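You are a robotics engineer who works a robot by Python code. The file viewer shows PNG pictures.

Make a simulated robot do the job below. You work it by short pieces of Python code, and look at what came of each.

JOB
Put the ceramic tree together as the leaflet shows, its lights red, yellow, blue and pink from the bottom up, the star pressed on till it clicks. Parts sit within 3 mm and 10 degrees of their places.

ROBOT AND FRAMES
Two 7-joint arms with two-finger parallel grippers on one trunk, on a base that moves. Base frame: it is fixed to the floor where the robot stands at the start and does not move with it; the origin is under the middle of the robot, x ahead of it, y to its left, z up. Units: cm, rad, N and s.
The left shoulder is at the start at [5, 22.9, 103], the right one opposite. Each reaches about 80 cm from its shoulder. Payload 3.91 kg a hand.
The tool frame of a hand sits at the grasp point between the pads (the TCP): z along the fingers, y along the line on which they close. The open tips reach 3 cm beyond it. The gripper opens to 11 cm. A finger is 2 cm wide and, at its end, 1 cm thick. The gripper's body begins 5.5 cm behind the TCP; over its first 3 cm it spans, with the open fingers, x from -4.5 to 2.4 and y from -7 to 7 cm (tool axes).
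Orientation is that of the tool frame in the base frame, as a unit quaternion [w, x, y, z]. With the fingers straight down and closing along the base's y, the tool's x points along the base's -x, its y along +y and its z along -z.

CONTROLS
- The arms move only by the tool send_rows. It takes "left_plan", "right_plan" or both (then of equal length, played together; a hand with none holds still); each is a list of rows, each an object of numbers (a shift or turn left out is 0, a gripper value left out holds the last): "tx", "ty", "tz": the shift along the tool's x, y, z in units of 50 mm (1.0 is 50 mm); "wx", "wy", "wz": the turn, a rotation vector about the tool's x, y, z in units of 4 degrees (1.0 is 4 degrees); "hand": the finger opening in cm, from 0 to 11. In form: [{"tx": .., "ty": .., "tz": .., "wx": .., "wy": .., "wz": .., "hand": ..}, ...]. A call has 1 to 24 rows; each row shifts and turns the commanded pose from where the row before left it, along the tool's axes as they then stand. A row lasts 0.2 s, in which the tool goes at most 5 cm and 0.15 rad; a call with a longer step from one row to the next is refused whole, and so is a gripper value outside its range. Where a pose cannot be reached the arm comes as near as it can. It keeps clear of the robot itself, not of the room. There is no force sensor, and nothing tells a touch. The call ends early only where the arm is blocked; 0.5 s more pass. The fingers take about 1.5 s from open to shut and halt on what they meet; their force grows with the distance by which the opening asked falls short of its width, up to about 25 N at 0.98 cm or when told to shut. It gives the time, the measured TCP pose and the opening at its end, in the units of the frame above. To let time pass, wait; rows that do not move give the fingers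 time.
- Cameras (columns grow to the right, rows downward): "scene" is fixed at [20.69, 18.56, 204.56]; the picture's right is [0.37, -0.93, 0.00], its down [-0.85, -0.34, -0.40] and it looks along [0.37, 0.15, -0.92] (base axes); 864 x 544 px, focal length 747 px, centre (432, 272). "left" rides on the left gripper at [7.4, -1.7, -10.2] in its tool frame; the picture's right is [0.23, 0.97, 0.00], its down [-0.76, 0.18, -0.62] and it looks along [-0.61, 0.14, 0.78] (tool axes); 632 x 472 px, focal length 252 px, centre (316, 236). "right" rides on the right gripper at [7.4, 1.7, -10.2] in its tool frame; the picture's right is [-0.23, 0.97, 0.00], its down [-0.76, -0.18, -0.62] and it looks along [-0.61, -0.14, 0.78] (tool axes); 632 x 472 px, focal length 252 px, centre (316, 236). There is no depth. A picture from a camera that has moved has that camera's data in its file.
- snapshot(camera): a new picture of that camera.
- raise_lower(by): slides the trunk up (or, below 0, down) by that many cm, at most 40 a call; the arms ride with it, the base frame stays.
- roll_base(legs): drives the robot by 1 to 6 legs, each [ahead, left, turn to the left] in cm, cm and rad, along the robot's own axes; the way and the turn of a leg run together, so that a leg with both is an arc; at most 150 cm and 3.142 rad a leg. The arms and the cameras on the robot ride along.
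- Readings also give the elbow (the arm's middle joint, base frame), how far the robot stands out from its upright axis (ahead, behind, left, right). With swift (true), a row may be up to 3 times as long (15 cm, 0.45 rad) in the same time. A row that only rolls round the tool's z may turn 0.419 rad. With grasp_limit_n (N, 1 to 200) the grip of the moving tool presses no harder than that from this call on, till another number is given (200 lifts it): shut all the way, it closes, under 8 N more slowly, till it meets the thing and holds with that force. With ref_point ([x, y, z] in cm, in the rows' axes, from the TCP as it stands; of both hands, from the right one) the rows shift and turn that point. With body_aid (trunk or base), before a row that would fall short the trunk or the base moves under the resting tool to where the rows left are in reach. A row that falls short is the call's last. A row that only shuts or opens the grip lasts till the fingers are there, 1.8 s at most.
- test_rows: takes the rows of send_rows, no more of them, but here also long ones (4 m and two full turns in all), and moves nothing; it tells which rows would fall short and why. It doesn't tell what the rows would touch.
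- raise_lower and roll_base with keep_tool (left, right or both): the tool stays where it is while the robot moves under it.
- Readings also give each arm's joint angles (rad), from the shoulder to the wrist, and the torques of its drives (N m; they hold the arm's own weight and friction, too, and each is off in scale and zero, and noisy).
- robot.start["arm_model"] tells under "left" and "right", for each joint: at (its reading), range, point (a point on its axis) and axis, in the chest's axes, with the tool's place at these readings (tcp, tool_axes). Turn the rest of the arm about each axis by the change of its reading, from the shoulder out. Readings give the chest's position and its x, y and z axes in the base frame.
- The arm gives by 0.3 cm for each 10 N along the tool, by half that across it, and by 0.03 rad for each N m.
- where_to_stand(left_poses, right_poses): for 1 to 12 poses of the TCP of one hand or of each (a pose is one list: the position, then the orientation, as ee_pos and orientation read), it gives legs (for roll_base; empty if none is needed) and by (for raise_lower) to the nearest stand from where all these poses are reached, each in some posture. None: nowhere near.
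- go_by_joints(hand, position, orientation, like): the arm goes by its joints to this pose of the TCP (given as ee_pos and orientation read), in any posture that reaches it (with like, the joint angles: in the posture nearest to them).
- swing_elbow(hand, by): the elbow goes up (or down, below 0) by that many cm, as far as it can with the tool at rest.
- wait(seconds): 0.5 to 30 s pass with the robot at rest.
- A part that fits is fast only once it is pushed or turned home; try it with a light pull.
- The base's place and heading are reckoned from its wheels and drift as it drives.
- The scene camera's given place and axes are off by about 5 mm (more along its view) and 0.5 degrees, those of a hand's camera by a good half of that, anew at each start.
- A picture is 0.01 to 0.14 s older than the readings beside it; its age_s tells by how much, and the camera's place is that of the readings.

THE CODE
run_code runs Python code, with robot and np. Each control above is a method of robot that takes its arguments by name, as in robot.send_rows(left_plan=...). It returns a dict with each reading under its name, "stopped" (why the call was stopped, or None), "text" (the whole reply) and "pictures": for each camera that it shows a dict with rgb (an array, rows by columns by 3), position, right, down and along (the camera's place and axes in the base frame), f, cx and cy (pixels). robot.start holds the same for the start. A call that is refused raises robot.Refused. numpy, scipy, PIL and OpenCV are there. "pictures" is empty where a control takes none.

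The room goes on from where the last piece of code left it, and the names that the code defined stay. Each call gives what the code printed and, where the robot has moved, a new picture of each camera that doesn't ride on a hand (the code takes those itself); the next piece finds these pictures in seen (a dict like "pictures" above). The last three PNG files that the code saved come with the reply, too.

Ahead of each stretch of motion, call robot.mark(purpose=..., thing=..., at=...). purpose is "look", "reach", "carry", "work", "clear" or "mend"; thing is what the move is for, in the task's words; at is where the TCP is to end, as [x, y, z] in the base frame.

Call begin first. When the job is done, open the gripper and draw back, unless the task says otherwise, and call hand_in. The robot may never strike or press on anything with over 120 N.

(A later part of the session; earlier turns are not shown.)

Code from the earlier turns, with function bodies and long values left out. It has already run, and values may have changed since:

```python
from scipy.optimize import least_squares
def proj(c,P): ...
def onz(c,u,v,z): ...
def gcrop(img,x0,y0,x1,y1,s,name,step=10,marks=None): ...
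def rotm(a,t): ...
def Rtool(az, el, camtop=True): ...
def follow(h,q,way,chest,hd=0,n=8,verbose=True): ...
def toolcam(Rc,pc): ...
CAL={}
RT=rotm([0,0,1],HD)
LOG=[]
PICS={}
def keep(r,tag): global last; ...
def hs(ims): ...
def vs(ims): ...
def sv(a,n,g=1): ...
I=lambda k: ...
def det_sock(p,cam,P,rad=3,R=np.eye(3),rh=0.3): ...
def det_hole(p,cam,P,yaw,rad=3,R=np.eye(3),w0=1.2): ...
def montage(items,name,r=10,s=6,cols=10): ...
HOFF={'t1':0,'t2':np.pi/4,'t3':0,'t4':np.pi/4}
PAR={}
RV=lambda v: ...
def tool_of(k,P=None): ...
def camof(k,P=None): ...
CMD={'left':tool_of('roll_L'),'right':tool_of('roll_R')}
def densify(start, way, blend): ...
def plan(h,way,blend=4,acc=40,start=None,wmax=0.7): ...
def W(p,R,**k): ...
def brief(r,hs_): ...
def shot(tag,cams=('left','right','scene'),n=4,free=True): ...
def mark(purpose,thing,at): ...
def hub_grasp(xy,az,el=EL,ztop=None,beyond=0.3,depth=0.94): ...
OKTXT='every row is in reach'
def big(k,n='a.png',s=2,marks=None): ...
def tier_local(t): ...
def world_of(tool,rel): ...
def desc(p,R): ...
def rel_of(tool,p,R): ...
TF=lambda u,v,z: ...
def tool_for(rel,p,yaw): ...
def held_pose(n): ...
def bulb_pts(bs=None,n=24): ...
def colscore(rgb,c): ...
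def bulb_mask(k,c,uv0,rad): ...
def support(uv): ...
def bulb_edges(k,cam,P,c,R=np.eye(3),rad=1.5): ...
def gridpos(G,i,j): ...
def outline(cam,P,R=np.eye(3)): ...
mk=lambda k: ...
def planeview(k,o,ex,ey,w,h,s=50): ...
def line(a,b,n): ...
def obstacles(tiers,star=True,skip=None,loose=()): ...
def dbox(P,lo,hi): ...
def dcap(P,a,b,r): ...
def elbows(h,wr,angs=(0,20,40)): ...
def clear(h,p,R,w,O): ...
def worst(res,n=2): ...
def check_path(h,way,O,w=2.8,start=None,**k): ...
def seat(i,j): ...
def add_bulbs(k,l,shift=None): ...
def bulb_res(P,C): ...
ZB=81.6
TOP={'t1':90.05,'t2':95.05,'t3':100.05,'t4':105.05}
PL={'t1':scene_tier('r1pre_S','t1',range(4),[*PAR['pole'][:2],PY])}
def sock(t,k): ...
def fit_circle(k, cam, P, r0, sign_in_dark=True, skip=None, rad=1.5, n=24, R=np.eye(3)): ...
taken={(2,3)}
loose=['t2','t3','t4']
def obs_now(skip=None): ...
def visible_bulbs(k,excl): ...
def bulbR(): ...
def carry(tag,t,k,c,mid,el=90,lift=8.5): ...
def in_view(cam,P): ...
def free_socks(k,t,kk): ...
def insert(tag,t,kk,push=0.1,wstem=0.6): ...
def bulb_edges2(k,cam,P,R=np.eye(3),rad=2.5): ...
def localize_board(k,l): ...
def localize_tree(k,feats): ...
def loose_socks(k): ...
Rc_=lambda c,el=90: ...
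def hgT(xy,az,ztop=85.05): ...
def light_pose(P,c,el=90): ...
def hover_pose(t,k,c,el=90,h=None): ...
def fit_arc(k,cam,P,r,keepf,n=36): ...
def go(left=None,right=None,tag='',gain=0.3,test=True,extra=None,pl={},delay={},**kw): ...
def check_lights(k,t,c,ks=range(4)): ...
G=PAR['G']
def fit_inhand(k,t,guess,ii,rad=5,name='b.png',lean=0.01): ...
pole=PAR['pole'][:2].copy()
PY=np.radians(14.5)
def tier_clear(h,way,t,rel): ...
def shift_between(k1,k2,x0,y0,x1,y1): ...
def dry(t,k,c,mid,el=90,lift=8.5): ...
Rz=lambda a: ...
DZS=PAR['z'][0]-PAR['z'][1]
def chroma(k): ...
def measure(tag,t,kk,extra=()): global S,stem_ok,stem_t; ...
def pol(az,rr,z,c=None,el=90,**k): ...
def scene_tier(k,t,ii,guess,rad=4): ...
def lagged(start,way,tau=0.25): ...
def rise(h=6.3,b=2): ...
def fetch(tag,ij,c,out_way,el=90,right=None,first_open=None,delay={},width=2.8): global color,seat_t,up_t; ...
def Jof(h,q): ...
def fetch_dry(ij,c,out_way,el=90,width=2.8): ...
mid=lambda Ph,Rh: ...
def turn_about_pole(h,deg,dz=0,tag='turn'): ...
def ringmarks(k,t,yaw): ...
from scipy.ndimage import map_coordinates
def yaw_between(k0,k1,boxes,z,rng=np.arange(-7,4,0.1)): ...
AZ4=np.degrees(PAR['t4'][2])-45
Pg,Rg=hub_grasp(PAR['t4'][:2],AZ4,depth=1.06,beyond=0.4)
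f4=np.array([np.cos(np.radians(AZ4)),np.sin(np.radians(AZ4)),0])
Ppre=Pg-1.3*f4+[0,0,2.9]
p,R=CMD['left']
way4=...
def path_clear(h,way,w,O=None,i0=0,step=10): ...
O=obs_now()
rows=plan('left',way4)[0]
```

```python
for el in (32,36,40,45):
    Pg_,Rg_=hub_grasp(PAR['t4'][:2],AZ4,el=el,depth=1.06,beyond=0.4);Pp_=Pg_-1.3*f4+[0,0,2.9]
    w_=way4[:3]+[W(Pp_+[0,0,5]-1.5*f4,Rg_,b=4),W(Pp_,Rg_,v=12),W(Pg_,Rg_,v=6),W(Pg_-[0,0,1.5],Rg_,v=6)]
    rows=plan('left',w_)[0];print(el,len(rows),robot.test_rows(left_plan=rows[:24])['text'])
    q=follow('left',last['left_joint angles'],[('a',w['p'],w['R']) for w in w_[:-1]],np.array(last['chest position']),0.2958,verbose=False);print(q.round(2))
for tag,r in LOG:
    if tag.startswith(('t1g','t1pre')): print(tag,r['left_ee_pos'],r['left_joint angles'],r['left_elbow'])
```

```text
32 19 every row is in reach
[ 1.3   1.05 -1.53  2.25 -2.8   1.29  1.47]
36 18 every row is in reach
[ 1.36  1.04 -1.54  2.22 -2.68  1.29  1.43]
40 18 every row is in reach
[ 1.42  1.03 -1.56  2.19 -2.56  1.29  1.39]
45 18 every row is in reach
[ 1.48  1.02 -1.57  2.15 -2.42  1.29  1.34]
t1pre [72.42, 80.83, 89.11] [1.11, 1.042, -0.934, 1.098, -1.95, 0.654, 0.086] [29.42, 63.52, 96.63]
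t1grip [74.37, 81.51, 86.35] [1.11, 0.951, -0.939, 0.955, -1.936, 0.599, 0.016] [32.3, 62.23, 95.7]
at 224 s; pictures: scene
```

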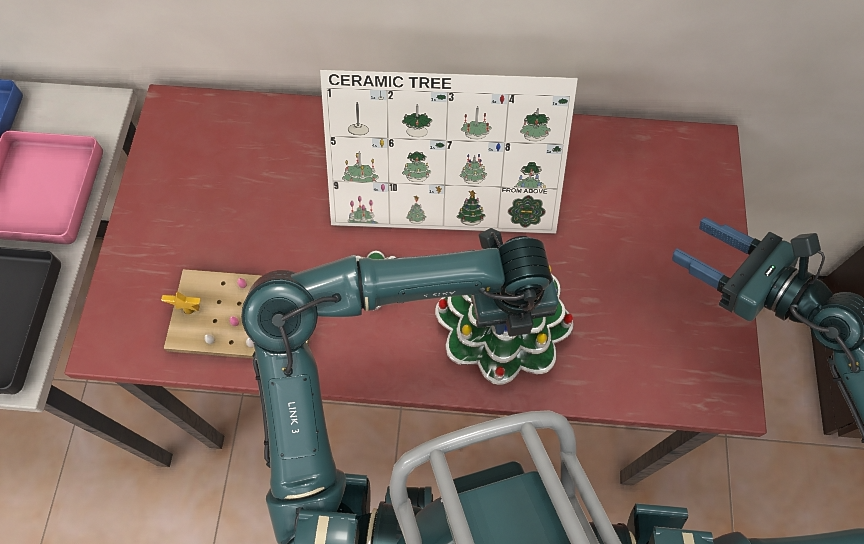

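```python
EL4=35
Pg,Rg=hub_grasp(PAR['t4'][:2],AZ4,el=EL4,depth=1.06,beyond=0.4);Ppre=Pg-1.3*f4+[0,0,2.9]
way4=[W(p+[0,0,3.6],R,v=8,b=0),W(p+[0,0,6.5],R,v=14,b=2.5),W(TF(67,15,107),Rc_(8,72),b=5),W(Ppre+[0,0,5]-1.5*f4,Rg,b=4,hand=6.5),W(Ppre,Rg,v=12)]
path_clear('left',way4,lambda s:2.8 if s<3 else 6.5,O,i0=40)
mark('clear','blue light',way4[1]['p']);keep(robot.send_rows(left_plan=[{'hand':2.8}]),'open')
mark('reach','tier 4',Pg);go(left=way4,tag='t4pre')
shot('t4pre')
sv(hs([gcrop(I('t4pre_S'),430,235,590,390,4,None,20,ringmarks('t4pre_S','t3',PY)),gcrop(I('t4pre_R'),140,140,300,295,4,None,20,ringmarks('t4pre_R','t3',PY))]),'b.png')
big('t4pre_L','a.png')
```

```text
clearance [(1.1, 'lights', 'finger', 40), (2.1, 'looset4', 'finger', 599), (2.9, 't3', 'finger', 40), (3.0, 'pole', 'finger', 130), (5.5, 't1', 'body', 599), (6.4, 't2', 'finger', 40)]
15 rows t=227.9 left pos [64.21 46.48 89.38] off [-0.19 -0.25  0.04] rot [-0.002  0.008  0.002] w 6.47 q [ 2.    0.98 -2.17  2.3  -2.57  1.19  1.72] elbow [32.0, 62.86, 110.37] chestz 103.29
at 228 s; pictures: scene, b.png, a.png
```

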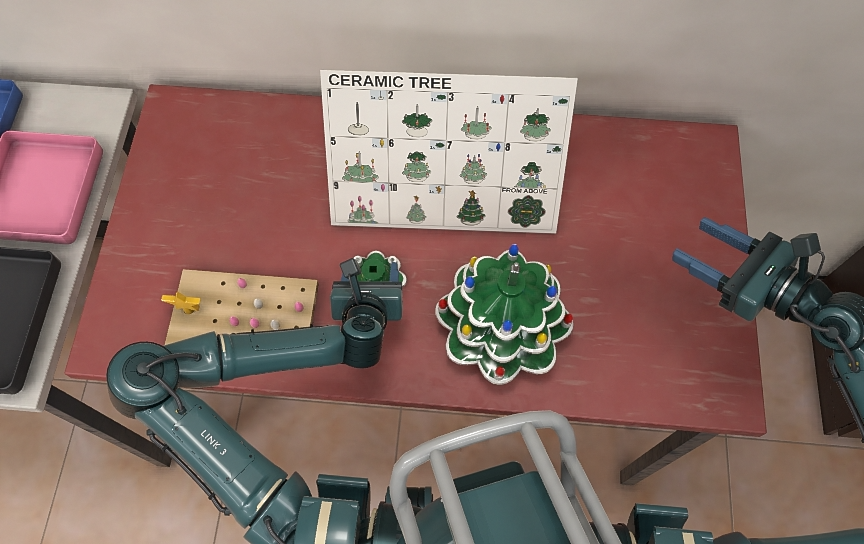

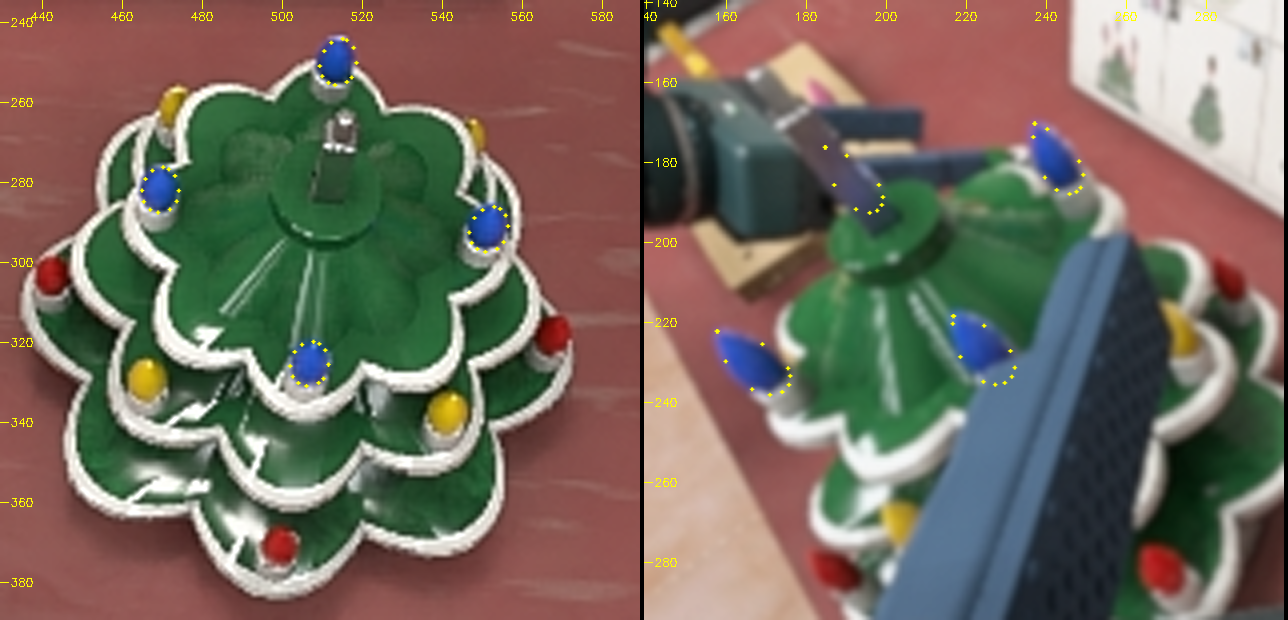

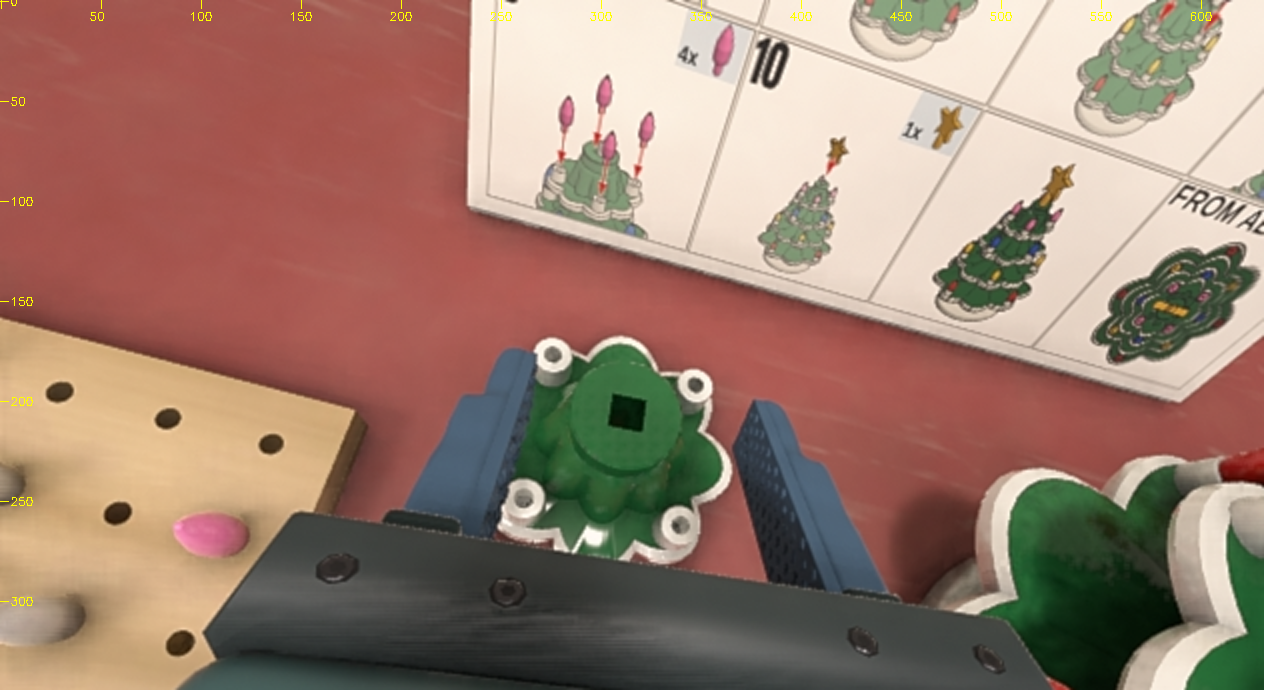

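```python
tl=tool_of('t4pre_L');hub4=np.array([*PAR['t4'][:2],PAR['z'][1]])
g=rel_of(tl,hub4,rotm([0,0,1],PAR['t4'][2]))
r4=fit_inhand('t4pre_L','t4',g,[0,1,2,3,4],lean=0.004);w4=world_of(tl,r4);print(desc(*w4),'map',hub4,np.degrees(PAR['t4'][2]))
print(det_hole(PICS['t4pre_L'],camof('t4pre_L'),w4[0],PAR['t4'][2]+HOFF['t4'],2))
```

```text
in hand [-1.708 -0.089  4.986] res [-0.6 -0.5  0.8 -0.  -0.3  0.3  0.1  0.3 -0.   0.   0.2  0.3  0.3]
hub [67.05 47.77 85.04] yaw 66.3 axis lean deg [0.03 0.09] map [66.976 47.735 85.071] 66.43142757298115
(array([313.224, 205.927]), np.float64(0.6863179206848145), np.float64(1.9206723445615759), np.float64(1.2210796308511265))
at 228 s; pictures: b.png
```

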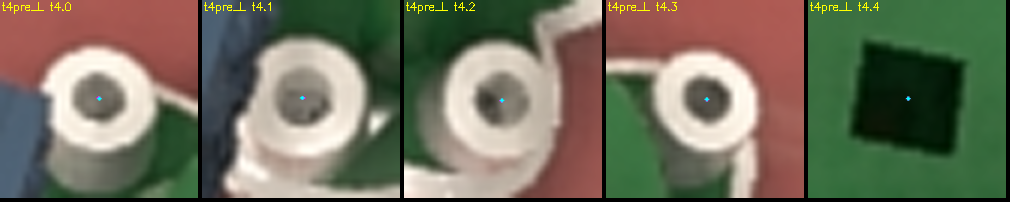

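```python
CMD['left']=tl;AZ4=21.2
Pg,Rg=hub_grasp(w4[0][:2],AZ4,el=EL4,ztop=85.05,depth=1.04,beyond=0.4)
mark('reach','tier 4',Pg)
go(left=[W(Pg,Rg,v=6)],tag='t4grip')
r=keep(robot.send_rows(left_plan=[{'hand':0}],grasp_limit_n=200),'t4grip');brief(r,['left'])
shot('t4grip',cams=('left','scene'))
g=rel_of(tool_of('t4grip_L'),w4[0],w4[1])
sv(big('t4grip_L',None,2,[(*u,(255,255,0)) for u in proj(toolcam(*CAL['left']),g[0]+tier_local('t4')@g[1].T)]),'a.png')
```

```text
4 rows t=229.1 left pos [65.62 47.14 86.5 ] off [-0.07 -0.1   0.06] rot [ 0.001  0.    -0.002] w 6.47 q [ 1.91  0.96 -2.18  2.23 -2.67  1.14  1.75] elbow [32.69, 62.76, 108.82] chestz 103.29 
t=230.2 left pos [65.62 47.13 86.48] off [-0.05 -0.08  0.02] rot [-0.003 -0.002 -0.002] w 4.17 q [ 1.9   0.96 -2.18  2.23 -2.68  1.14  1.75] elbow [32.81, 62.61, 108.51] chestz 103.29
at 230 s; pictures: scene, a.png
```

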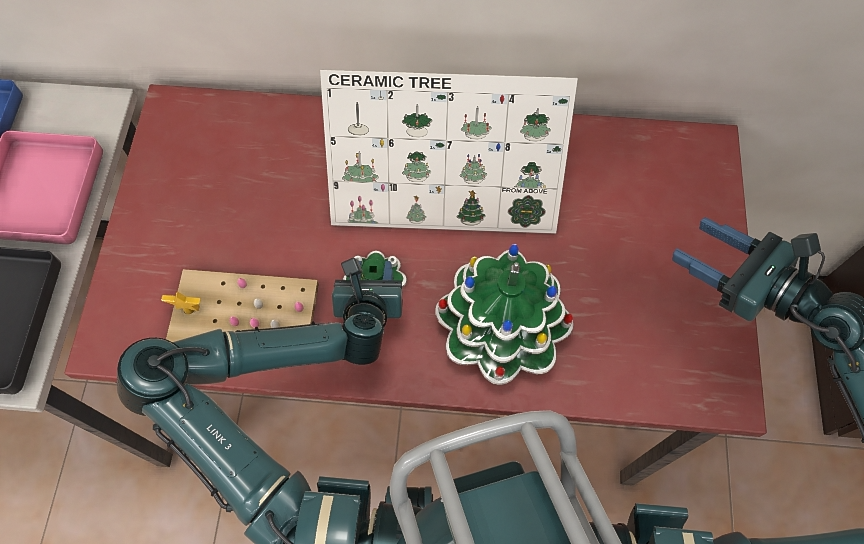

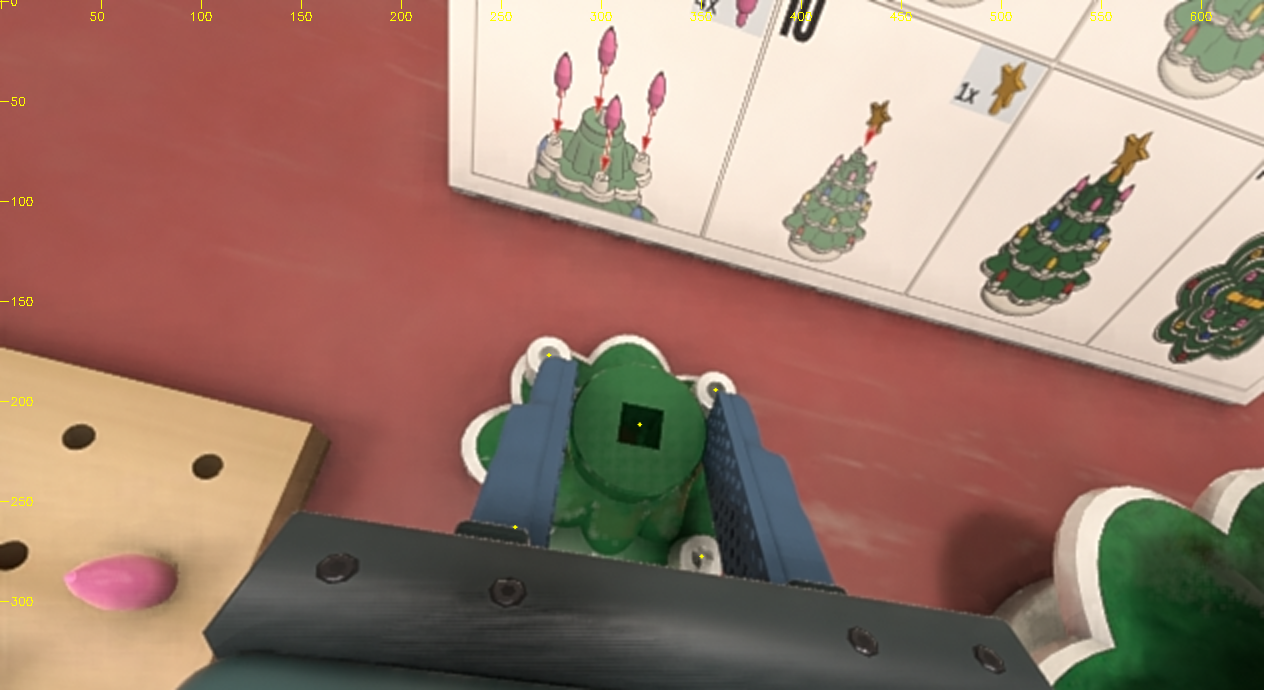

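```python
rel=fit_inhand('t4grip_L','t4',g,[0,2,3,4],rad=2,lean=0.003);print(g[0],desc(*world_of(tool_of('t4grip_L'),rel)))
p,R=CMD['left'];Y4=PY+np.pi/4
Pm,Rm_=tool_for(rel,TF(77,23,116),Y4+0.07);Pe,Re=tool_for(rel,[*pole,113.7],Y4)
way=[W(p+[0,0,1.2],R,v=3,b=0,hand=0),W(p+[0,0,3.5],R,v=8,b=1.0),W(Pm,Rm_,v=17,b=9),W(Pe,Re,v=17)]
tier_clear('left',way,'t4',rel)
O=obs_now();O.pop('looset4');path_clear('left',way,4.2,O)
rows=plan('left',way,acc=20)[0];print(len(rows),robot.test_rows(left_plan=rows[:24])['text'])
```

```text
in hand [-0.448  0.026  2.251] res [ 1.9 -4.3  3.5 -0.4 -3.2  1.9 -2.1  2.5  0.4  1.2  0.6]
[-0.256 -0.037  2.082] hub [67.1  47.72 84.79] yaw 65.6 axis lean deg [0.17 0.27]
lowest underside near pole 108.7 leaflet 4.7
clearance [(4.5, 't1', 'body', 0), (5.1, 'lights', 'body', 0), (5.3, 'pole', 'finger', 580), (6.5, 't2', 'body', 50), (8.0, 't3', 'body', 110), (10.3, 'leaflet', 'finger', 0)]
21 every row is in reach
at 230 s; pictures: scene, b.png
```

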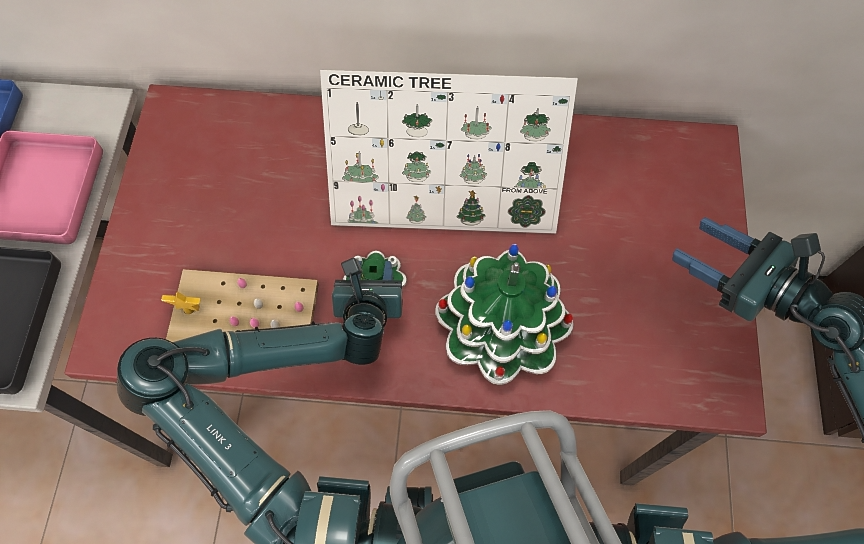

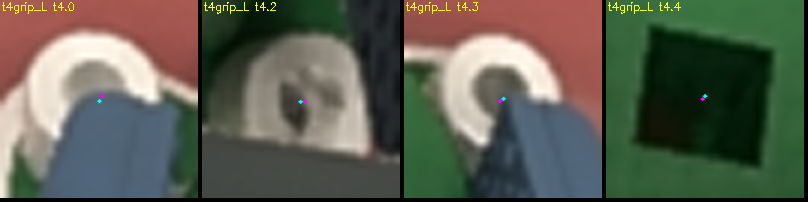

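```python
tl=tool_of('t4grip_L');cam=camof('t4grip_L')
uv,s,yw,w=det_hole(PICS['t4grip_L'],cam,w4[0],np.radians(21.2),2)
H=onz(cam,*uv,85.05);print(uv,np.degrees(yw),w,H)
rel=rel_of(tl,H,rotm([0,0,1],np.radians(66.2)));print(rel[0]);uv_hole4=uv
Pm,Rm_=tool_for(rel,TF(76.5,23,116),Y4+0.07);Pe,Re=tool_for(rel,[*pole,113.7],Y4)
way=[W(p+[0,0,1.2],R,v=3,b=0,hand=0),W(p+[0,0,3.5],R,v=8,b=1.0),W(Pm,Rm_,v=17,b=9),W(Pe,Re,v=17)]
mark('carry','tier 4',tool_for(rel,[*pole,TOP['t4']],Y4)[0])
go(left=way,tag='t4over',pl=dict(acc=20));loose.remove('t4')
shot('t4over')
big('t4over_L','a.png')
sv(hs([gcrop(I('t4over_S'),470,200,570,290,6,None,10),gcrop(I('t4over_R'),90,80,225,200,4.5,None,20)]),'b.png')
```

```text
[320.027 212.542] 21.12293578076539 1.2408799005419868 [67.026 47.713 85.05 ]
[-0.274  0.005  2.04 ]
21 rows t=234.8 left pos [ 65.41  22.97 115.  ] off [-0.12 -0.11 -0.09] rot [-0.    -0.004  0.001] w 0.0 q [ 2.5   0.3  -1.72  1.89 -1.65  1.39  1.57] elbow [37.48, 46.14, 127.32] chestz 103.36
at 235 s; pictures: scene, a.png, b.png
```

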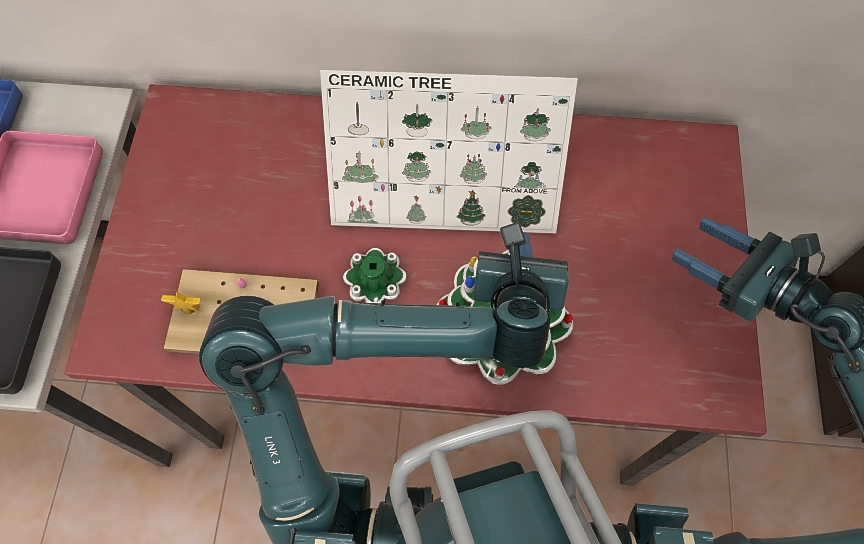

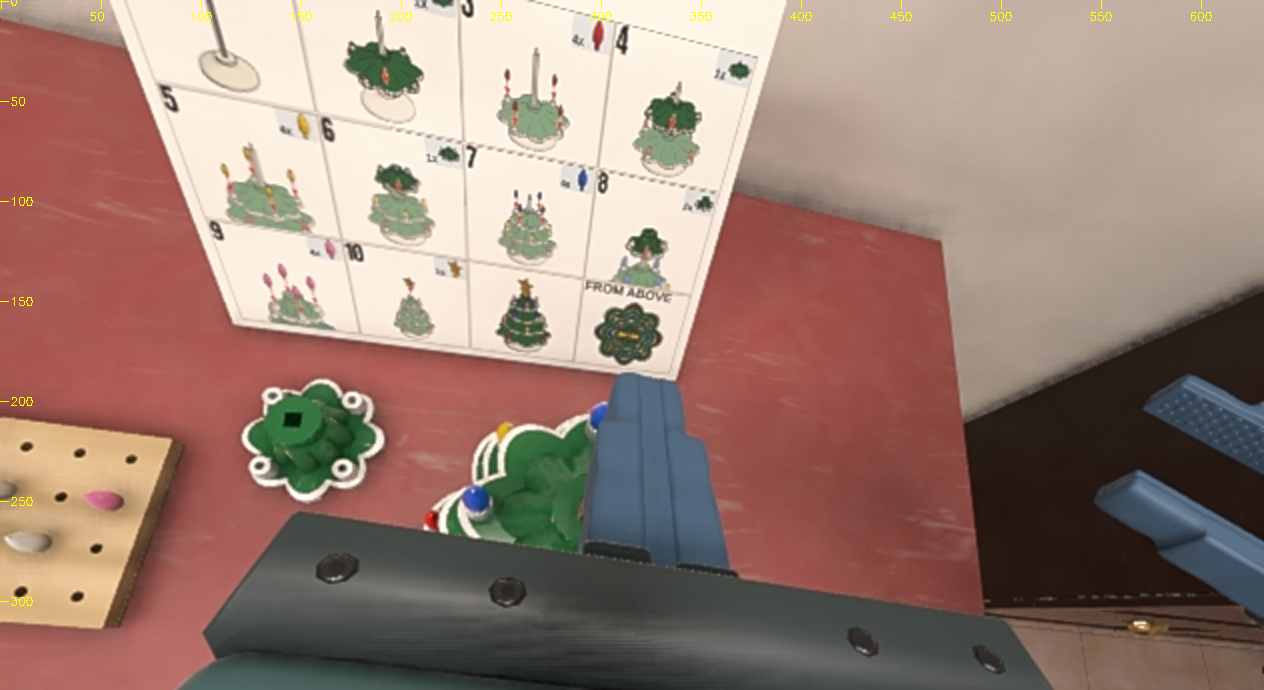

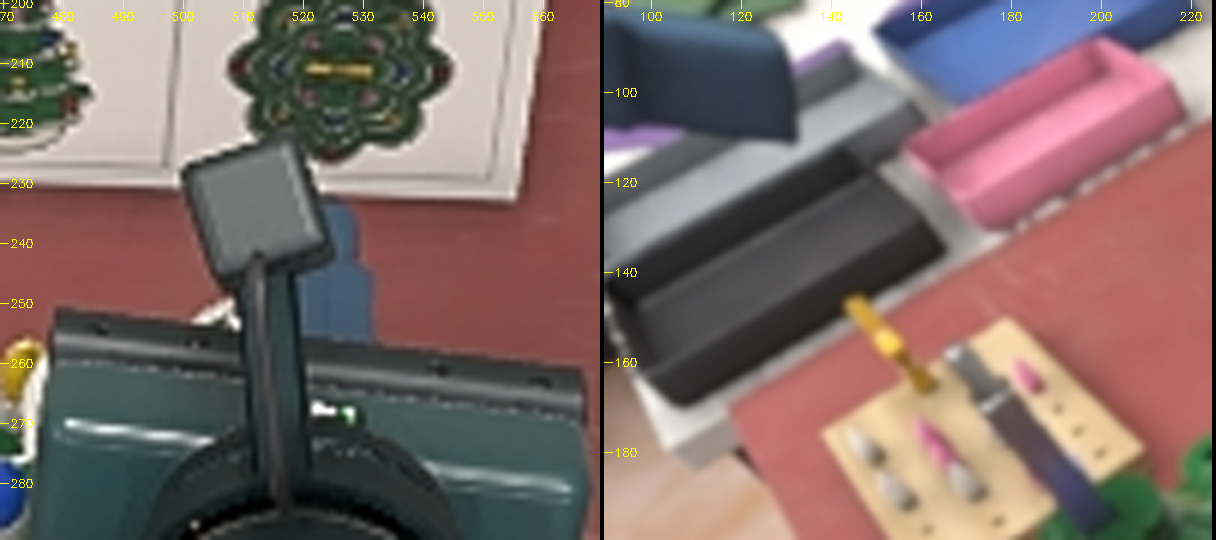

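```python
loose.append('t4')
def scene_loose(k,t,ii,guess,rad=5):
    cam=camof(k);x=np.array(guess,float)
    P=lambda x,i:np.array([x[0]+PAR[t][3]*np.cos(x[2]+i*np.pi/2),x[1]+PAR[t][3]*np.sin(x[2]+i*np.pi/2),PAR['z'][0]]) if i<4 else np.array([x[0],x[1],PAR['z'][1]])
    for it in range(2):
        ob=[(i,det_sock(PICS[k],cam,P(x,i),rad if it==0 else 2)[0] if i<4 else det_hole(PICS[k],cam,P(x,i),x[2]+HOFF[t],rad if it==0 else 2)[0]) for i in ii]
        o=least_squares(lambda x:np.concatenate([proj(cam,P(x,i))[0]-uv for i,uv in ob]),x);x=o.x
    print(k,t,o.x[:2],np.degrees(o.x[2]).round(2),'res',o.fun.round(2));return o.x
x0=scene_loose('b4grip_S','t4',[0,1,2,3,4],PAR['t4'][:3])
T4=scene_loose('t4over_S','t4',[0,1,2,3,4],x0+[0.4,0.15,0])
print('shift in table frame',RT.T@np.r_[T4[:2]-x0[:2],0],np.degrees(T4[2]-x0[2]))
T4L=scene_loose('t4over_L','t4',[0,1,2,3,4],T4)
sv(hs([gcrop(I('b4grip_S'),335,240,415,320,6,None,10),gcrop(I('t4over_S'),335,240,415,320,6,None,10),gcrop(I('t4over_L'),115,180,195,260,6,None,10)]),'a.png')
print(LOG[-1][1]['text'])
```

```text
b4grip_S t4 [66.993 47.744] 66.37 res [ 0.11  0.01 -0.   -0.08  0.07  0.08 -0.07 -0.12 -0.11  0.1 ]
t4over_S t4 [67.505 47.999] 68.24 res [-0.05 -0.04  0.05 -0.1   0.02  0.02 -0.01 -0.02 -0.01  0.14]
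shift in table frame [0.564 0.093 0.   ] 1.8752168175562498
t4over_L t4 [67.527 47.796] 68.07 res [-0.02 -0.09 -0.02 -0.03  0.09  0.07  0.01 -0.08 -0.05  0.11]
clock: 234.8
left_ee_pos: [65.41, 22.97, 115.0]
left_orientation: [-0.057, 0.879, 0.112, 0.46]
left_width: 0.0
left_joint angles: [2.505, 0.305, -1.721, 1.892, -1.649, 1.393, 1.573]
left_joint torques: [8.83, 2.32, 3.41, -3.4, -0.86, -0.04, -0.04]
left_elbow: [37.48, 46.14, 127.32]
right_ee_pos: [76.96, -0.43, 111.51]
right_orientation: [-0.347, 0.65, 0.452, 0.502]
right_width: 5.58
right_joint angles: [1.972, 1.424, -1.573, 1.93, -0.798, 0.707, -0.557]
right_joint torques: [7.93, -3.99, 6.36, -0.9, 0.31, -0.73, -0.08]
right_elbow: [50.39, -37.4, 105.55]
left joints allow a turn about the tool's z of: [4.538, -1.396]
trunk travel left (down, up): [-25.3, 25.0]
robot x, y, heading: [24.26, 10.61, 0.297]
stands out: [52.2, 29.5, 35.8, 59.3]
chest position: [24.15, 10.52, 103.36]
chest axes: [[0.9566, 0.2916, 0.0], [-0.2916, 0.9566, 0.0001], [0.0, -0.0001, 1.0]]
at 235 s; pictures: a.png
```

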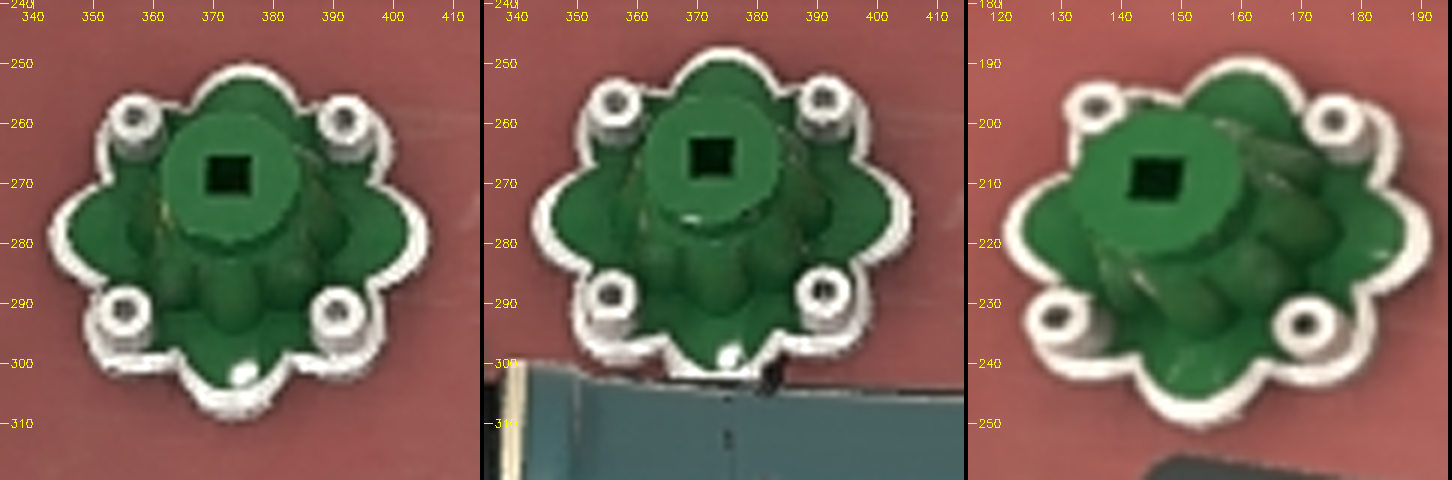

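```python
T4old=PAR['t4'].copy()
AZ4=np.degrees(T4[2])-45;Rg=Rtool(AZ4,90)
Pg=np.array([*T4[:2],85.05-1.02+2.95]);Ppre=Pg+[0,0,3.0]
p,R=CMD['left']
way4=[W(TF(73,15,113),Rc_(2,62),b=6,hand=6.0),W(Ppre+[0,0,7],Rg,b=5),W(Ppre,Rg,v=12)]
O=obs_now();path_clear('left',way4,6.0,O)
rows=plan('left',way4)[0];print(len(rows),robot.test_rows(left_plan=rows[:24])['text'])
```

```text
clearance [(2.1, 'looset4', 'finger', 599), (3.9, 'pole', 'finger', 80), (7.6, 'lights', 'finger', 300), (8.7, 't2', 'body', 599), (8.9, 't1', 'finger', 599), (9.1, 't3', 'finger', 360)]
13 every row is in reach
at 235 s; pictures: scene
```

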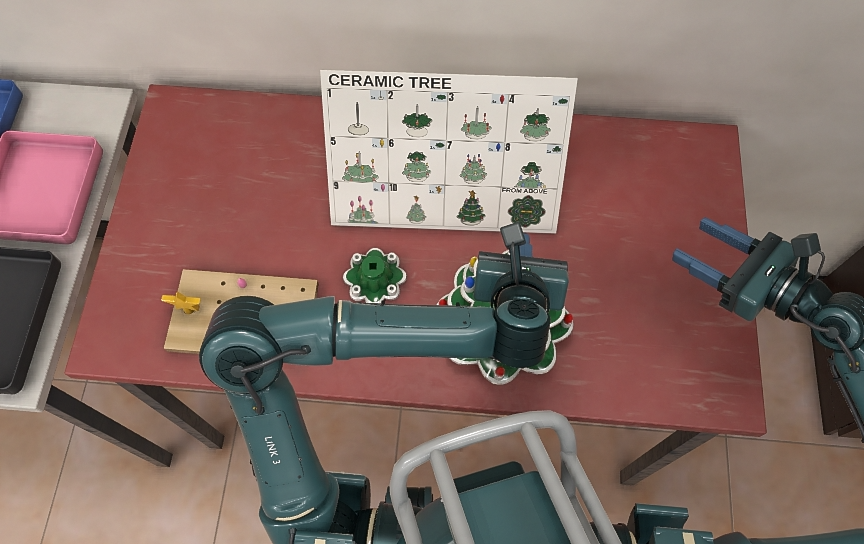

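```python
mark('mend','tier 4',Pg);go(left=way4,tag='t4pre2')
shot('t4pre2')
tl=tool_of('t4pre2_L');g=rel_of(tl,np.array([*T4[:2],85.06]),rotm([0,0,1],T4[2]))
r4=fit_inhand('t4pre2_L','t4',g,[0,3,4],lean=0.003);w4=world_of(tl,r4);print(desc(*w4),'scene',T4[:2],np.degrees(T4[2]))
big('t4pre2_L','a.png')
```

```text
13 rows t=237.7 left pos [67.38 48.08 89.95] off [-0.12  0.08 -0.03] rot [ 0.    -0.002 -0.003] w 6.08 q [ 1.93  0.7  -1.94  1.48 -1.28  1.47  0.83] elbow [39.34, 58.46, 111.62] chestz 103.31 
in hand [-0.125  0.004  4.867] res [-1.1  1.   1.5  1.  -0.4 -2.  -0.7 -0.4 -0. ]
hub [67.3  48.   85.08] yaw 67.4 axis lean deg [-0.01 -0.13] scene [67.505 47.999] 68.24261155495898
at 238 s; pictures: scene, b.png, a.png
```

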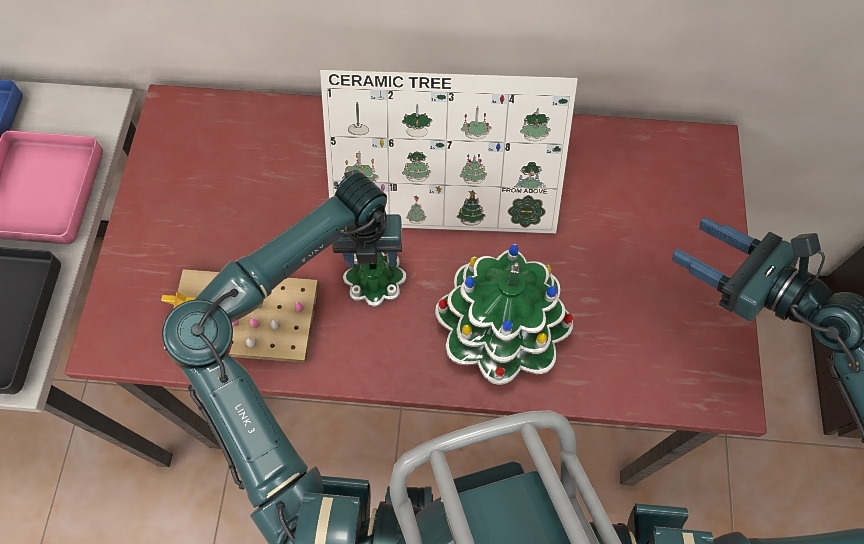

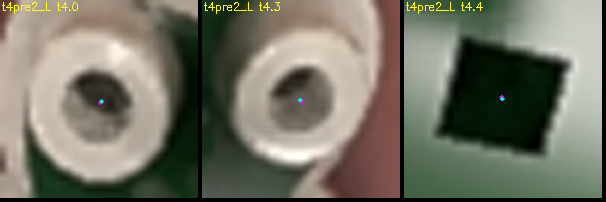

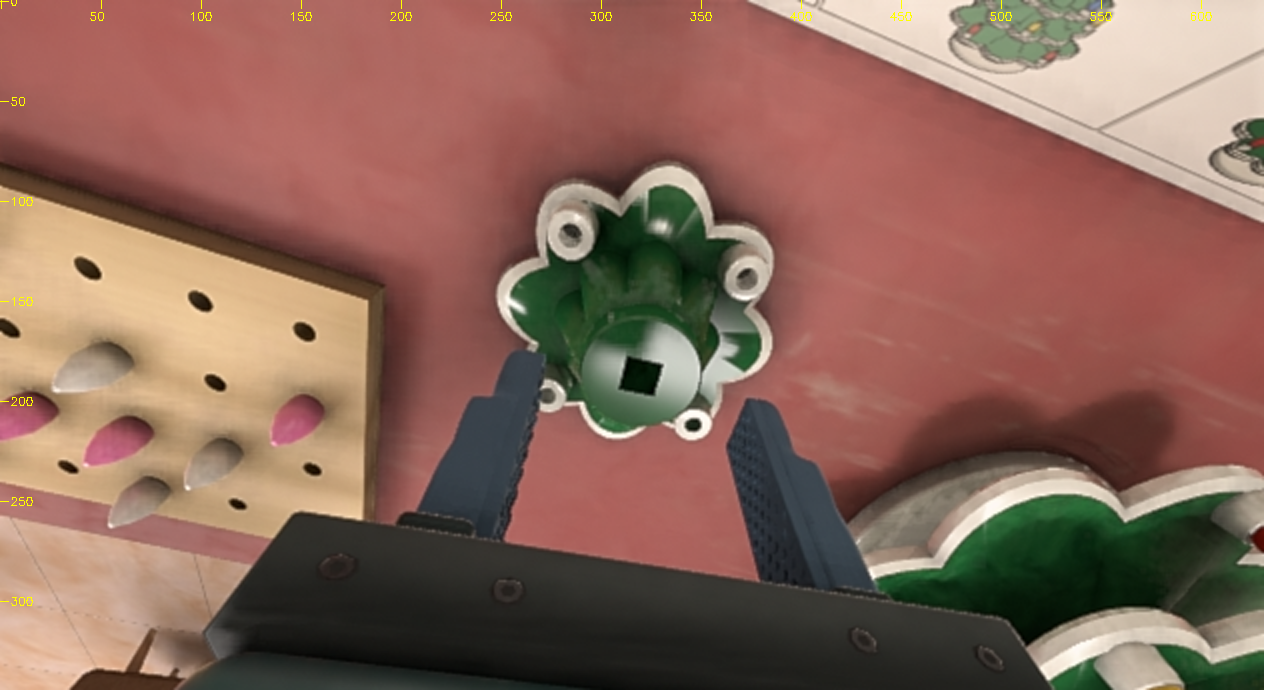

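```python
def fit_inhand2(k,t,guess,ii,lean=0.003,name='b.png'):
    cam=toolcam(*CAL[PICS[k]['cam']]);Lp=tier_local(t);p,R=guess;R00=R.copy()
    for it in range(2):
        ob=[];items=[]
        for i in ii:
            P=p+R@Lp[i];pr=proj(cam,P)[0]
            if i<4: Q,rh,e=fit_circle(k,cam,P,0.36,R=R,rad=2.0);uv=proj(cam,Q)[0]
            else: uv,s,yw,w=det_hole(PICS[k],cam,P,HOFF[t],2,R)
            ob.append((i,uv));items.append((k,f'{t}.{i}',uv,pr))
        f=lambda x:np.concatenate([(proj(cam,p+x[:3]+RV(x[3:])@R@Lp[i])[0]-uv)/0.2 for i,uv in ob]+[np.cross((RV(x[3:])@R)[:,2],R00[:,2])/lean])
        o=least_squares(f,np.zeros(6),loss='soft_l1');p=p+o.x[:3];R=RV(o.x[3:])@R
    if name: montage(items,name,r=16,s=6)
    print('in hand',p,'res',o.fun.round(1),'hole yaw off',np.degrees(yw-HOFF[t]).round(1));return p,R
r4=fit_inhand2('t4pre2_L','t4',(r4[0],g[1]),[0,2,3,4]);w4=world_of(tl,r4);print(desc(*w4))
CMD['left']=tl
yaw4=np.degrees(np.arctan2(w4[1][1,0],w4[1][0,0]));Rg=Rtool(0.5*(yaw4+np.degrees(T4[2]))-45,90)
Pg=np.array([*w4[0][:2],0.5*(w4[0][2]+85.06)-1.0+2.95]);print(Pg)
assert np.linalg.norm(Pg[:2]-T4[:2])<0.4 and abs(Pg[2]-87)<0.15
go(left=[W(Pg,Rg,v=6)],tag='t4grip2')
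r=keep(robot.send_rows(left_plan=[{'hand':0}],grasp_limit_n=200),'t4grip2');brief(r,['left'])
shot('t4grip2',cams=('left','scene'))
g=rel_of(tool_of('t4grip2_L'),w4[0],w4[1])
rel=fit_inhand2('t4grip2_L','t4',g,[0,3,4]);print(g[0],desc(*world_of(tool_of('t4grip2_L'),rel)))
big('t4grip2_L','a.png')
```

```text
in hand [-0.145  0.012  4.847] res [ 0.3 -0.   0.   0.3 -0.2 -0.4 -0.1  0.1 -0.1 -0.2 -0. ] hole yaw off -0.4
hub [67.29 47.98 85.1 ] yaw 68.1 axis lean deg [-0.02 -0.02]
[67.286 47.984 87.031]
4 rows t=239.0 left pos [67.39 47.97 87.21] off [ 0.1  -0.01  0.18] rot [ 0.    -0.002 -0.002] w 6.08 q [ 1.89  0.7  -1.96  1.5  -1.32  1.41  0.84] elbow [39.19, 58.82, 110.24] chestz 103.31 
t=240.3 left pos [67.33 48.03 87.22] off [0.01 0.05 0.14] rot [ 0.003 -0.003  0.007] w 4.16 q [ 1.9   0.7  -1.98  1.51 -1.31  1.4   0.84] elbow [39.44, 58.8, 110.79] chestz 103.36 
in hand [ 0.001 -0.009  1.982] res [ 0.2 -0.1 -0.2 -0.2 -0.   0.3  0.1  0.1  0. ] hole yaw off -0.3
[-0.023  0.019  2.012] hub [67.3  48.02 85.13] yaw 68.3 axis lean deg [-0.02 -0.01]
at 240 s; pictures: scene, b.png, a.png
```

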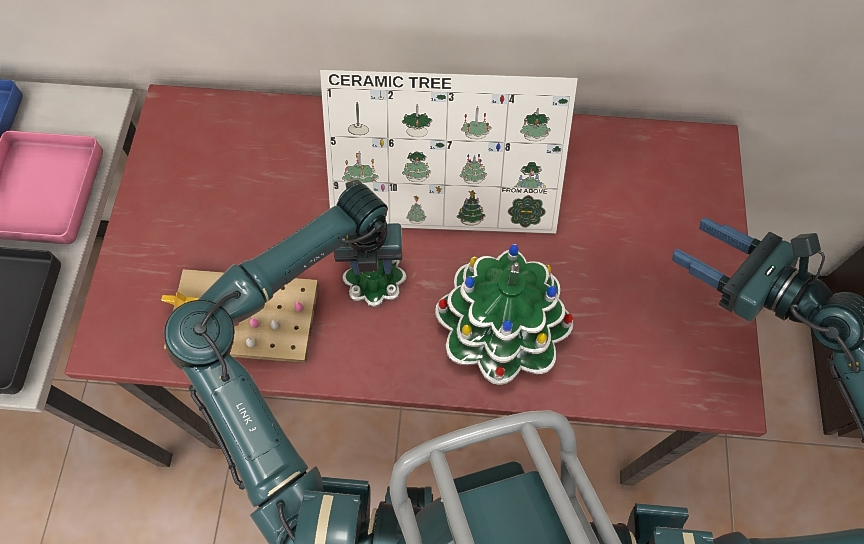

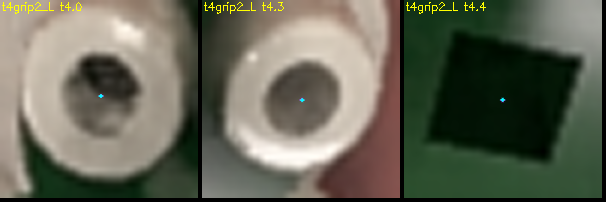

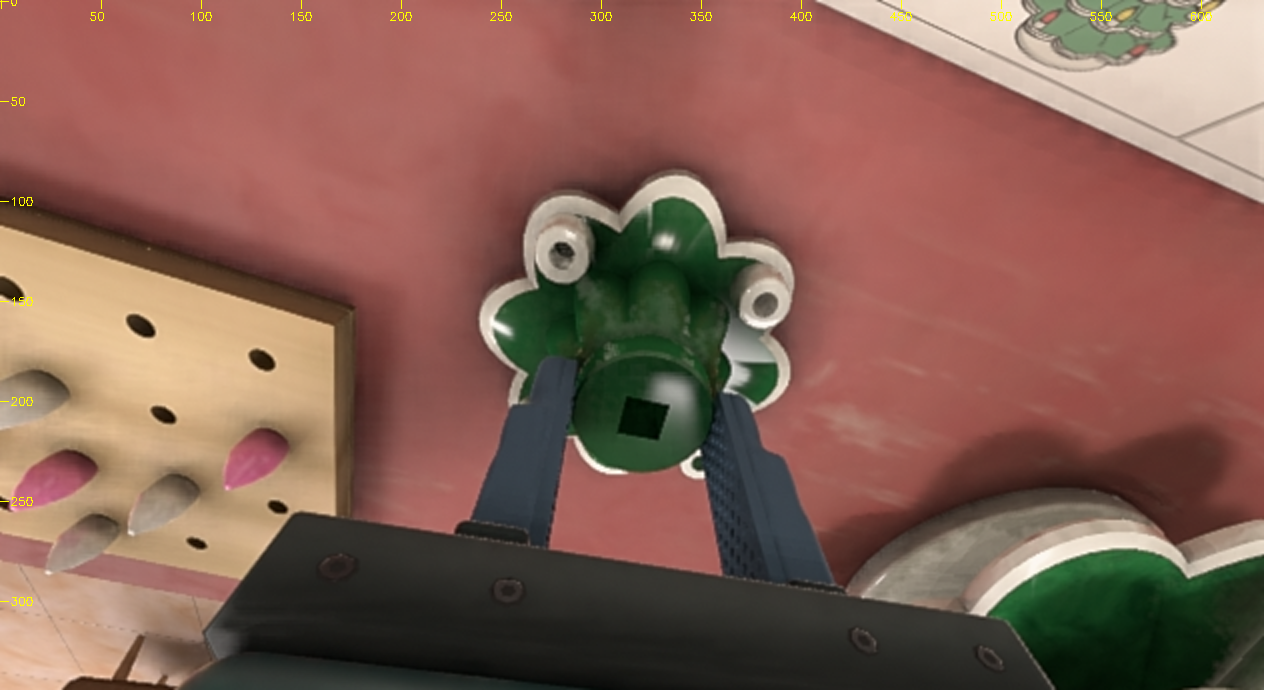

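```python
p,R=CMD['left'];mark('carry','tier 4',tool_for(rel,[*pole,TOP['t4']],Y4)[0])
go(left=[W(p+[0,0,3.0],R,v=5)],tag='t4lift',pl=dict(acc=15))
shot('t4lift',cams=('left',))
rel2=fit_inhand2('t4lift_L','t4',rel,[0,3,4],lean=0.02);print(desc(*world_of(tool_of('t4lift_L'),rel2)),last['left_joint torques'])
big('t4lift_L','a.png')
```

```text
5 rows t=241.7 left pos [67.36 48.07 90.03] off [ 0.04  0.09 -0.05] rot [ 0.002 -0.001  0.007] w 4.16 q [ 1.94  0.7  -1.95  1.49 -1.28  1.46  0.84] elbow [39.46, 58.4, 111.74] chestz 103.36 
in hand [ 0.004 -0.009  1.982] res [ 0.1 -0.  -0.1 -0.1 -0.   0.1  0.1  0.1  0. ] hole yaw off -0.5
hub [67.34 48.04 88.05] yaw 68.5 axis lean deg [0.12 0.2 ] [14.61, -1.25, 5.84, -1.22, -0.13, -0.01, -0.07]
at 242 s; pictures: scene, b.png, a.png
```

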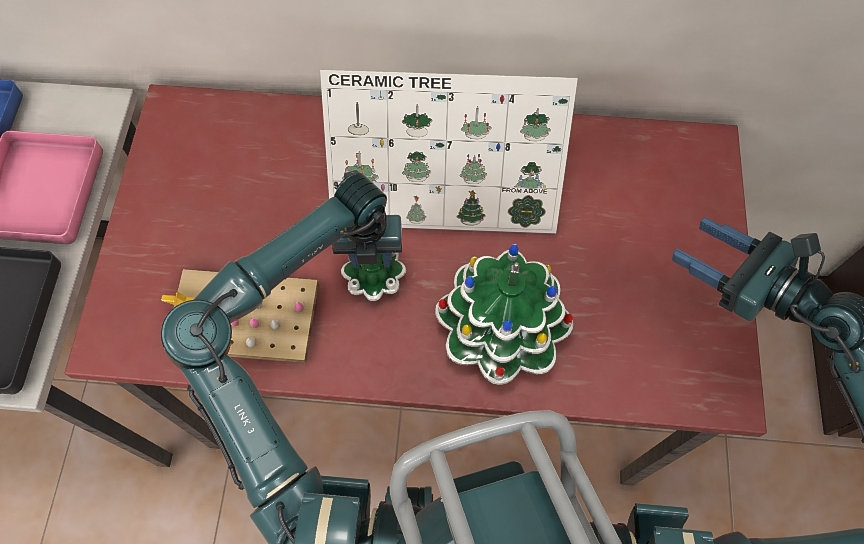

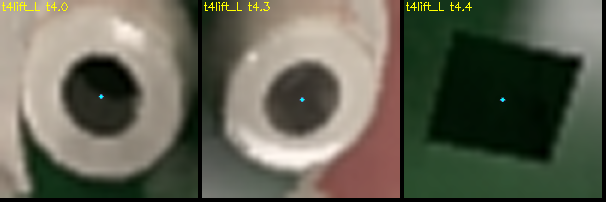

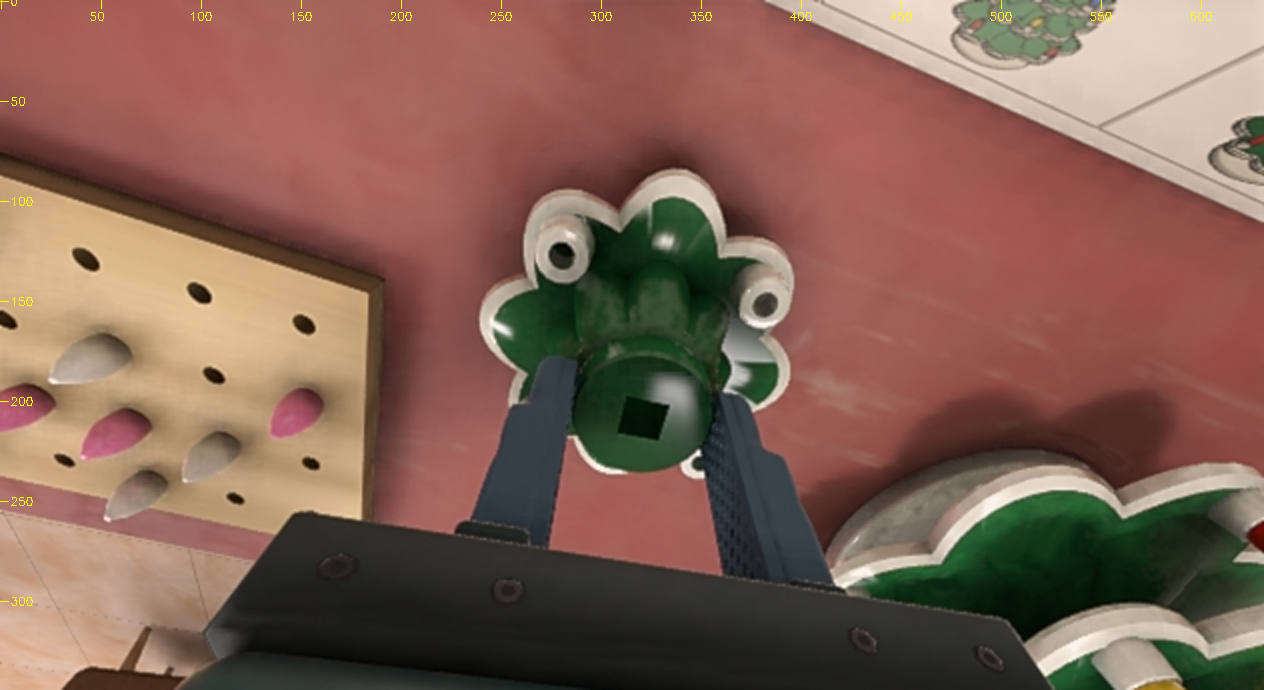

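```python
rel=rel2;p,R=CMD['left']
Pm,Rm_=tool_for(rel,TF(76.5,23,115),Y4+0.09);Pe,Re=tool_for(rel,[*pole,113.7],Y4)
way=[W(Pm,Rm_,v=15,b=9),W(Pe,Re,v=15)]
tier_clear('left',way,'t4',rel)
O=obs_now();O.pop('looset4');path_clear('left',way,4.2,O)
rows=plan('left',way,acc=20)[0];t=robot.test_rows(left_plan=rows[:24])['text'];print(len(rows),t)
q=follow('left',last['left_joint angles'],[('a',w['p'],w['R']) for w in way],np.array(last['chest position']),0.2958)
if t.startswith(OKTXT) and len(rows)<=24:
    go(left=way,tag='t4over2',pl=dict(acc=20));loose.remove('t4')
    shot('t4over2')
    big('t4over2_L','a.png')
    sv(hs([gcrop(I('t4over2_S'),470,210,570,300,6,None,10),gcrop(I('t4over2_R'),90,70,225,190,4.5,None,20)]),'b.png')
```

```text
lowest underside near pole 108.7 leaflet 5.4
clearance [(5.1, 'pole', 'finger', 560), (8.6, 'lights', 'body', 0), (8.7, 't2', 'body', 0), (9.2, 't3', 'body', 20), (9.6, 'leaflet', 'cam', 0), (9.7, 't1', 'finger', 0)]
19 every row is in reach
a          err 0.00 margin 0.05 [ 2.36  0.4  -1.92  0.97 -0.97  1.96  0.61] elbow [ 40.  50. 124.]
a          err 0.00 margin 0.07 [ 2.35  0.05 -1.79  0.99 -0.82  1.86  0.92] elbow [ 44.  40. 125.]
19 rows t=246.0 left pos [ 67.22  23.38 115.67] off [ 0.23 -0.05 -0.01] rot [-0.004 -0.     0.007] w 4.16 q [ 2.35  0.04 -1.8   0.98 -0.82  1.85  0.92] elbow [43.96, 39.69, 125.08] chestz 103.33
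at 246 s; pictures: scene, a.png, b.png
```

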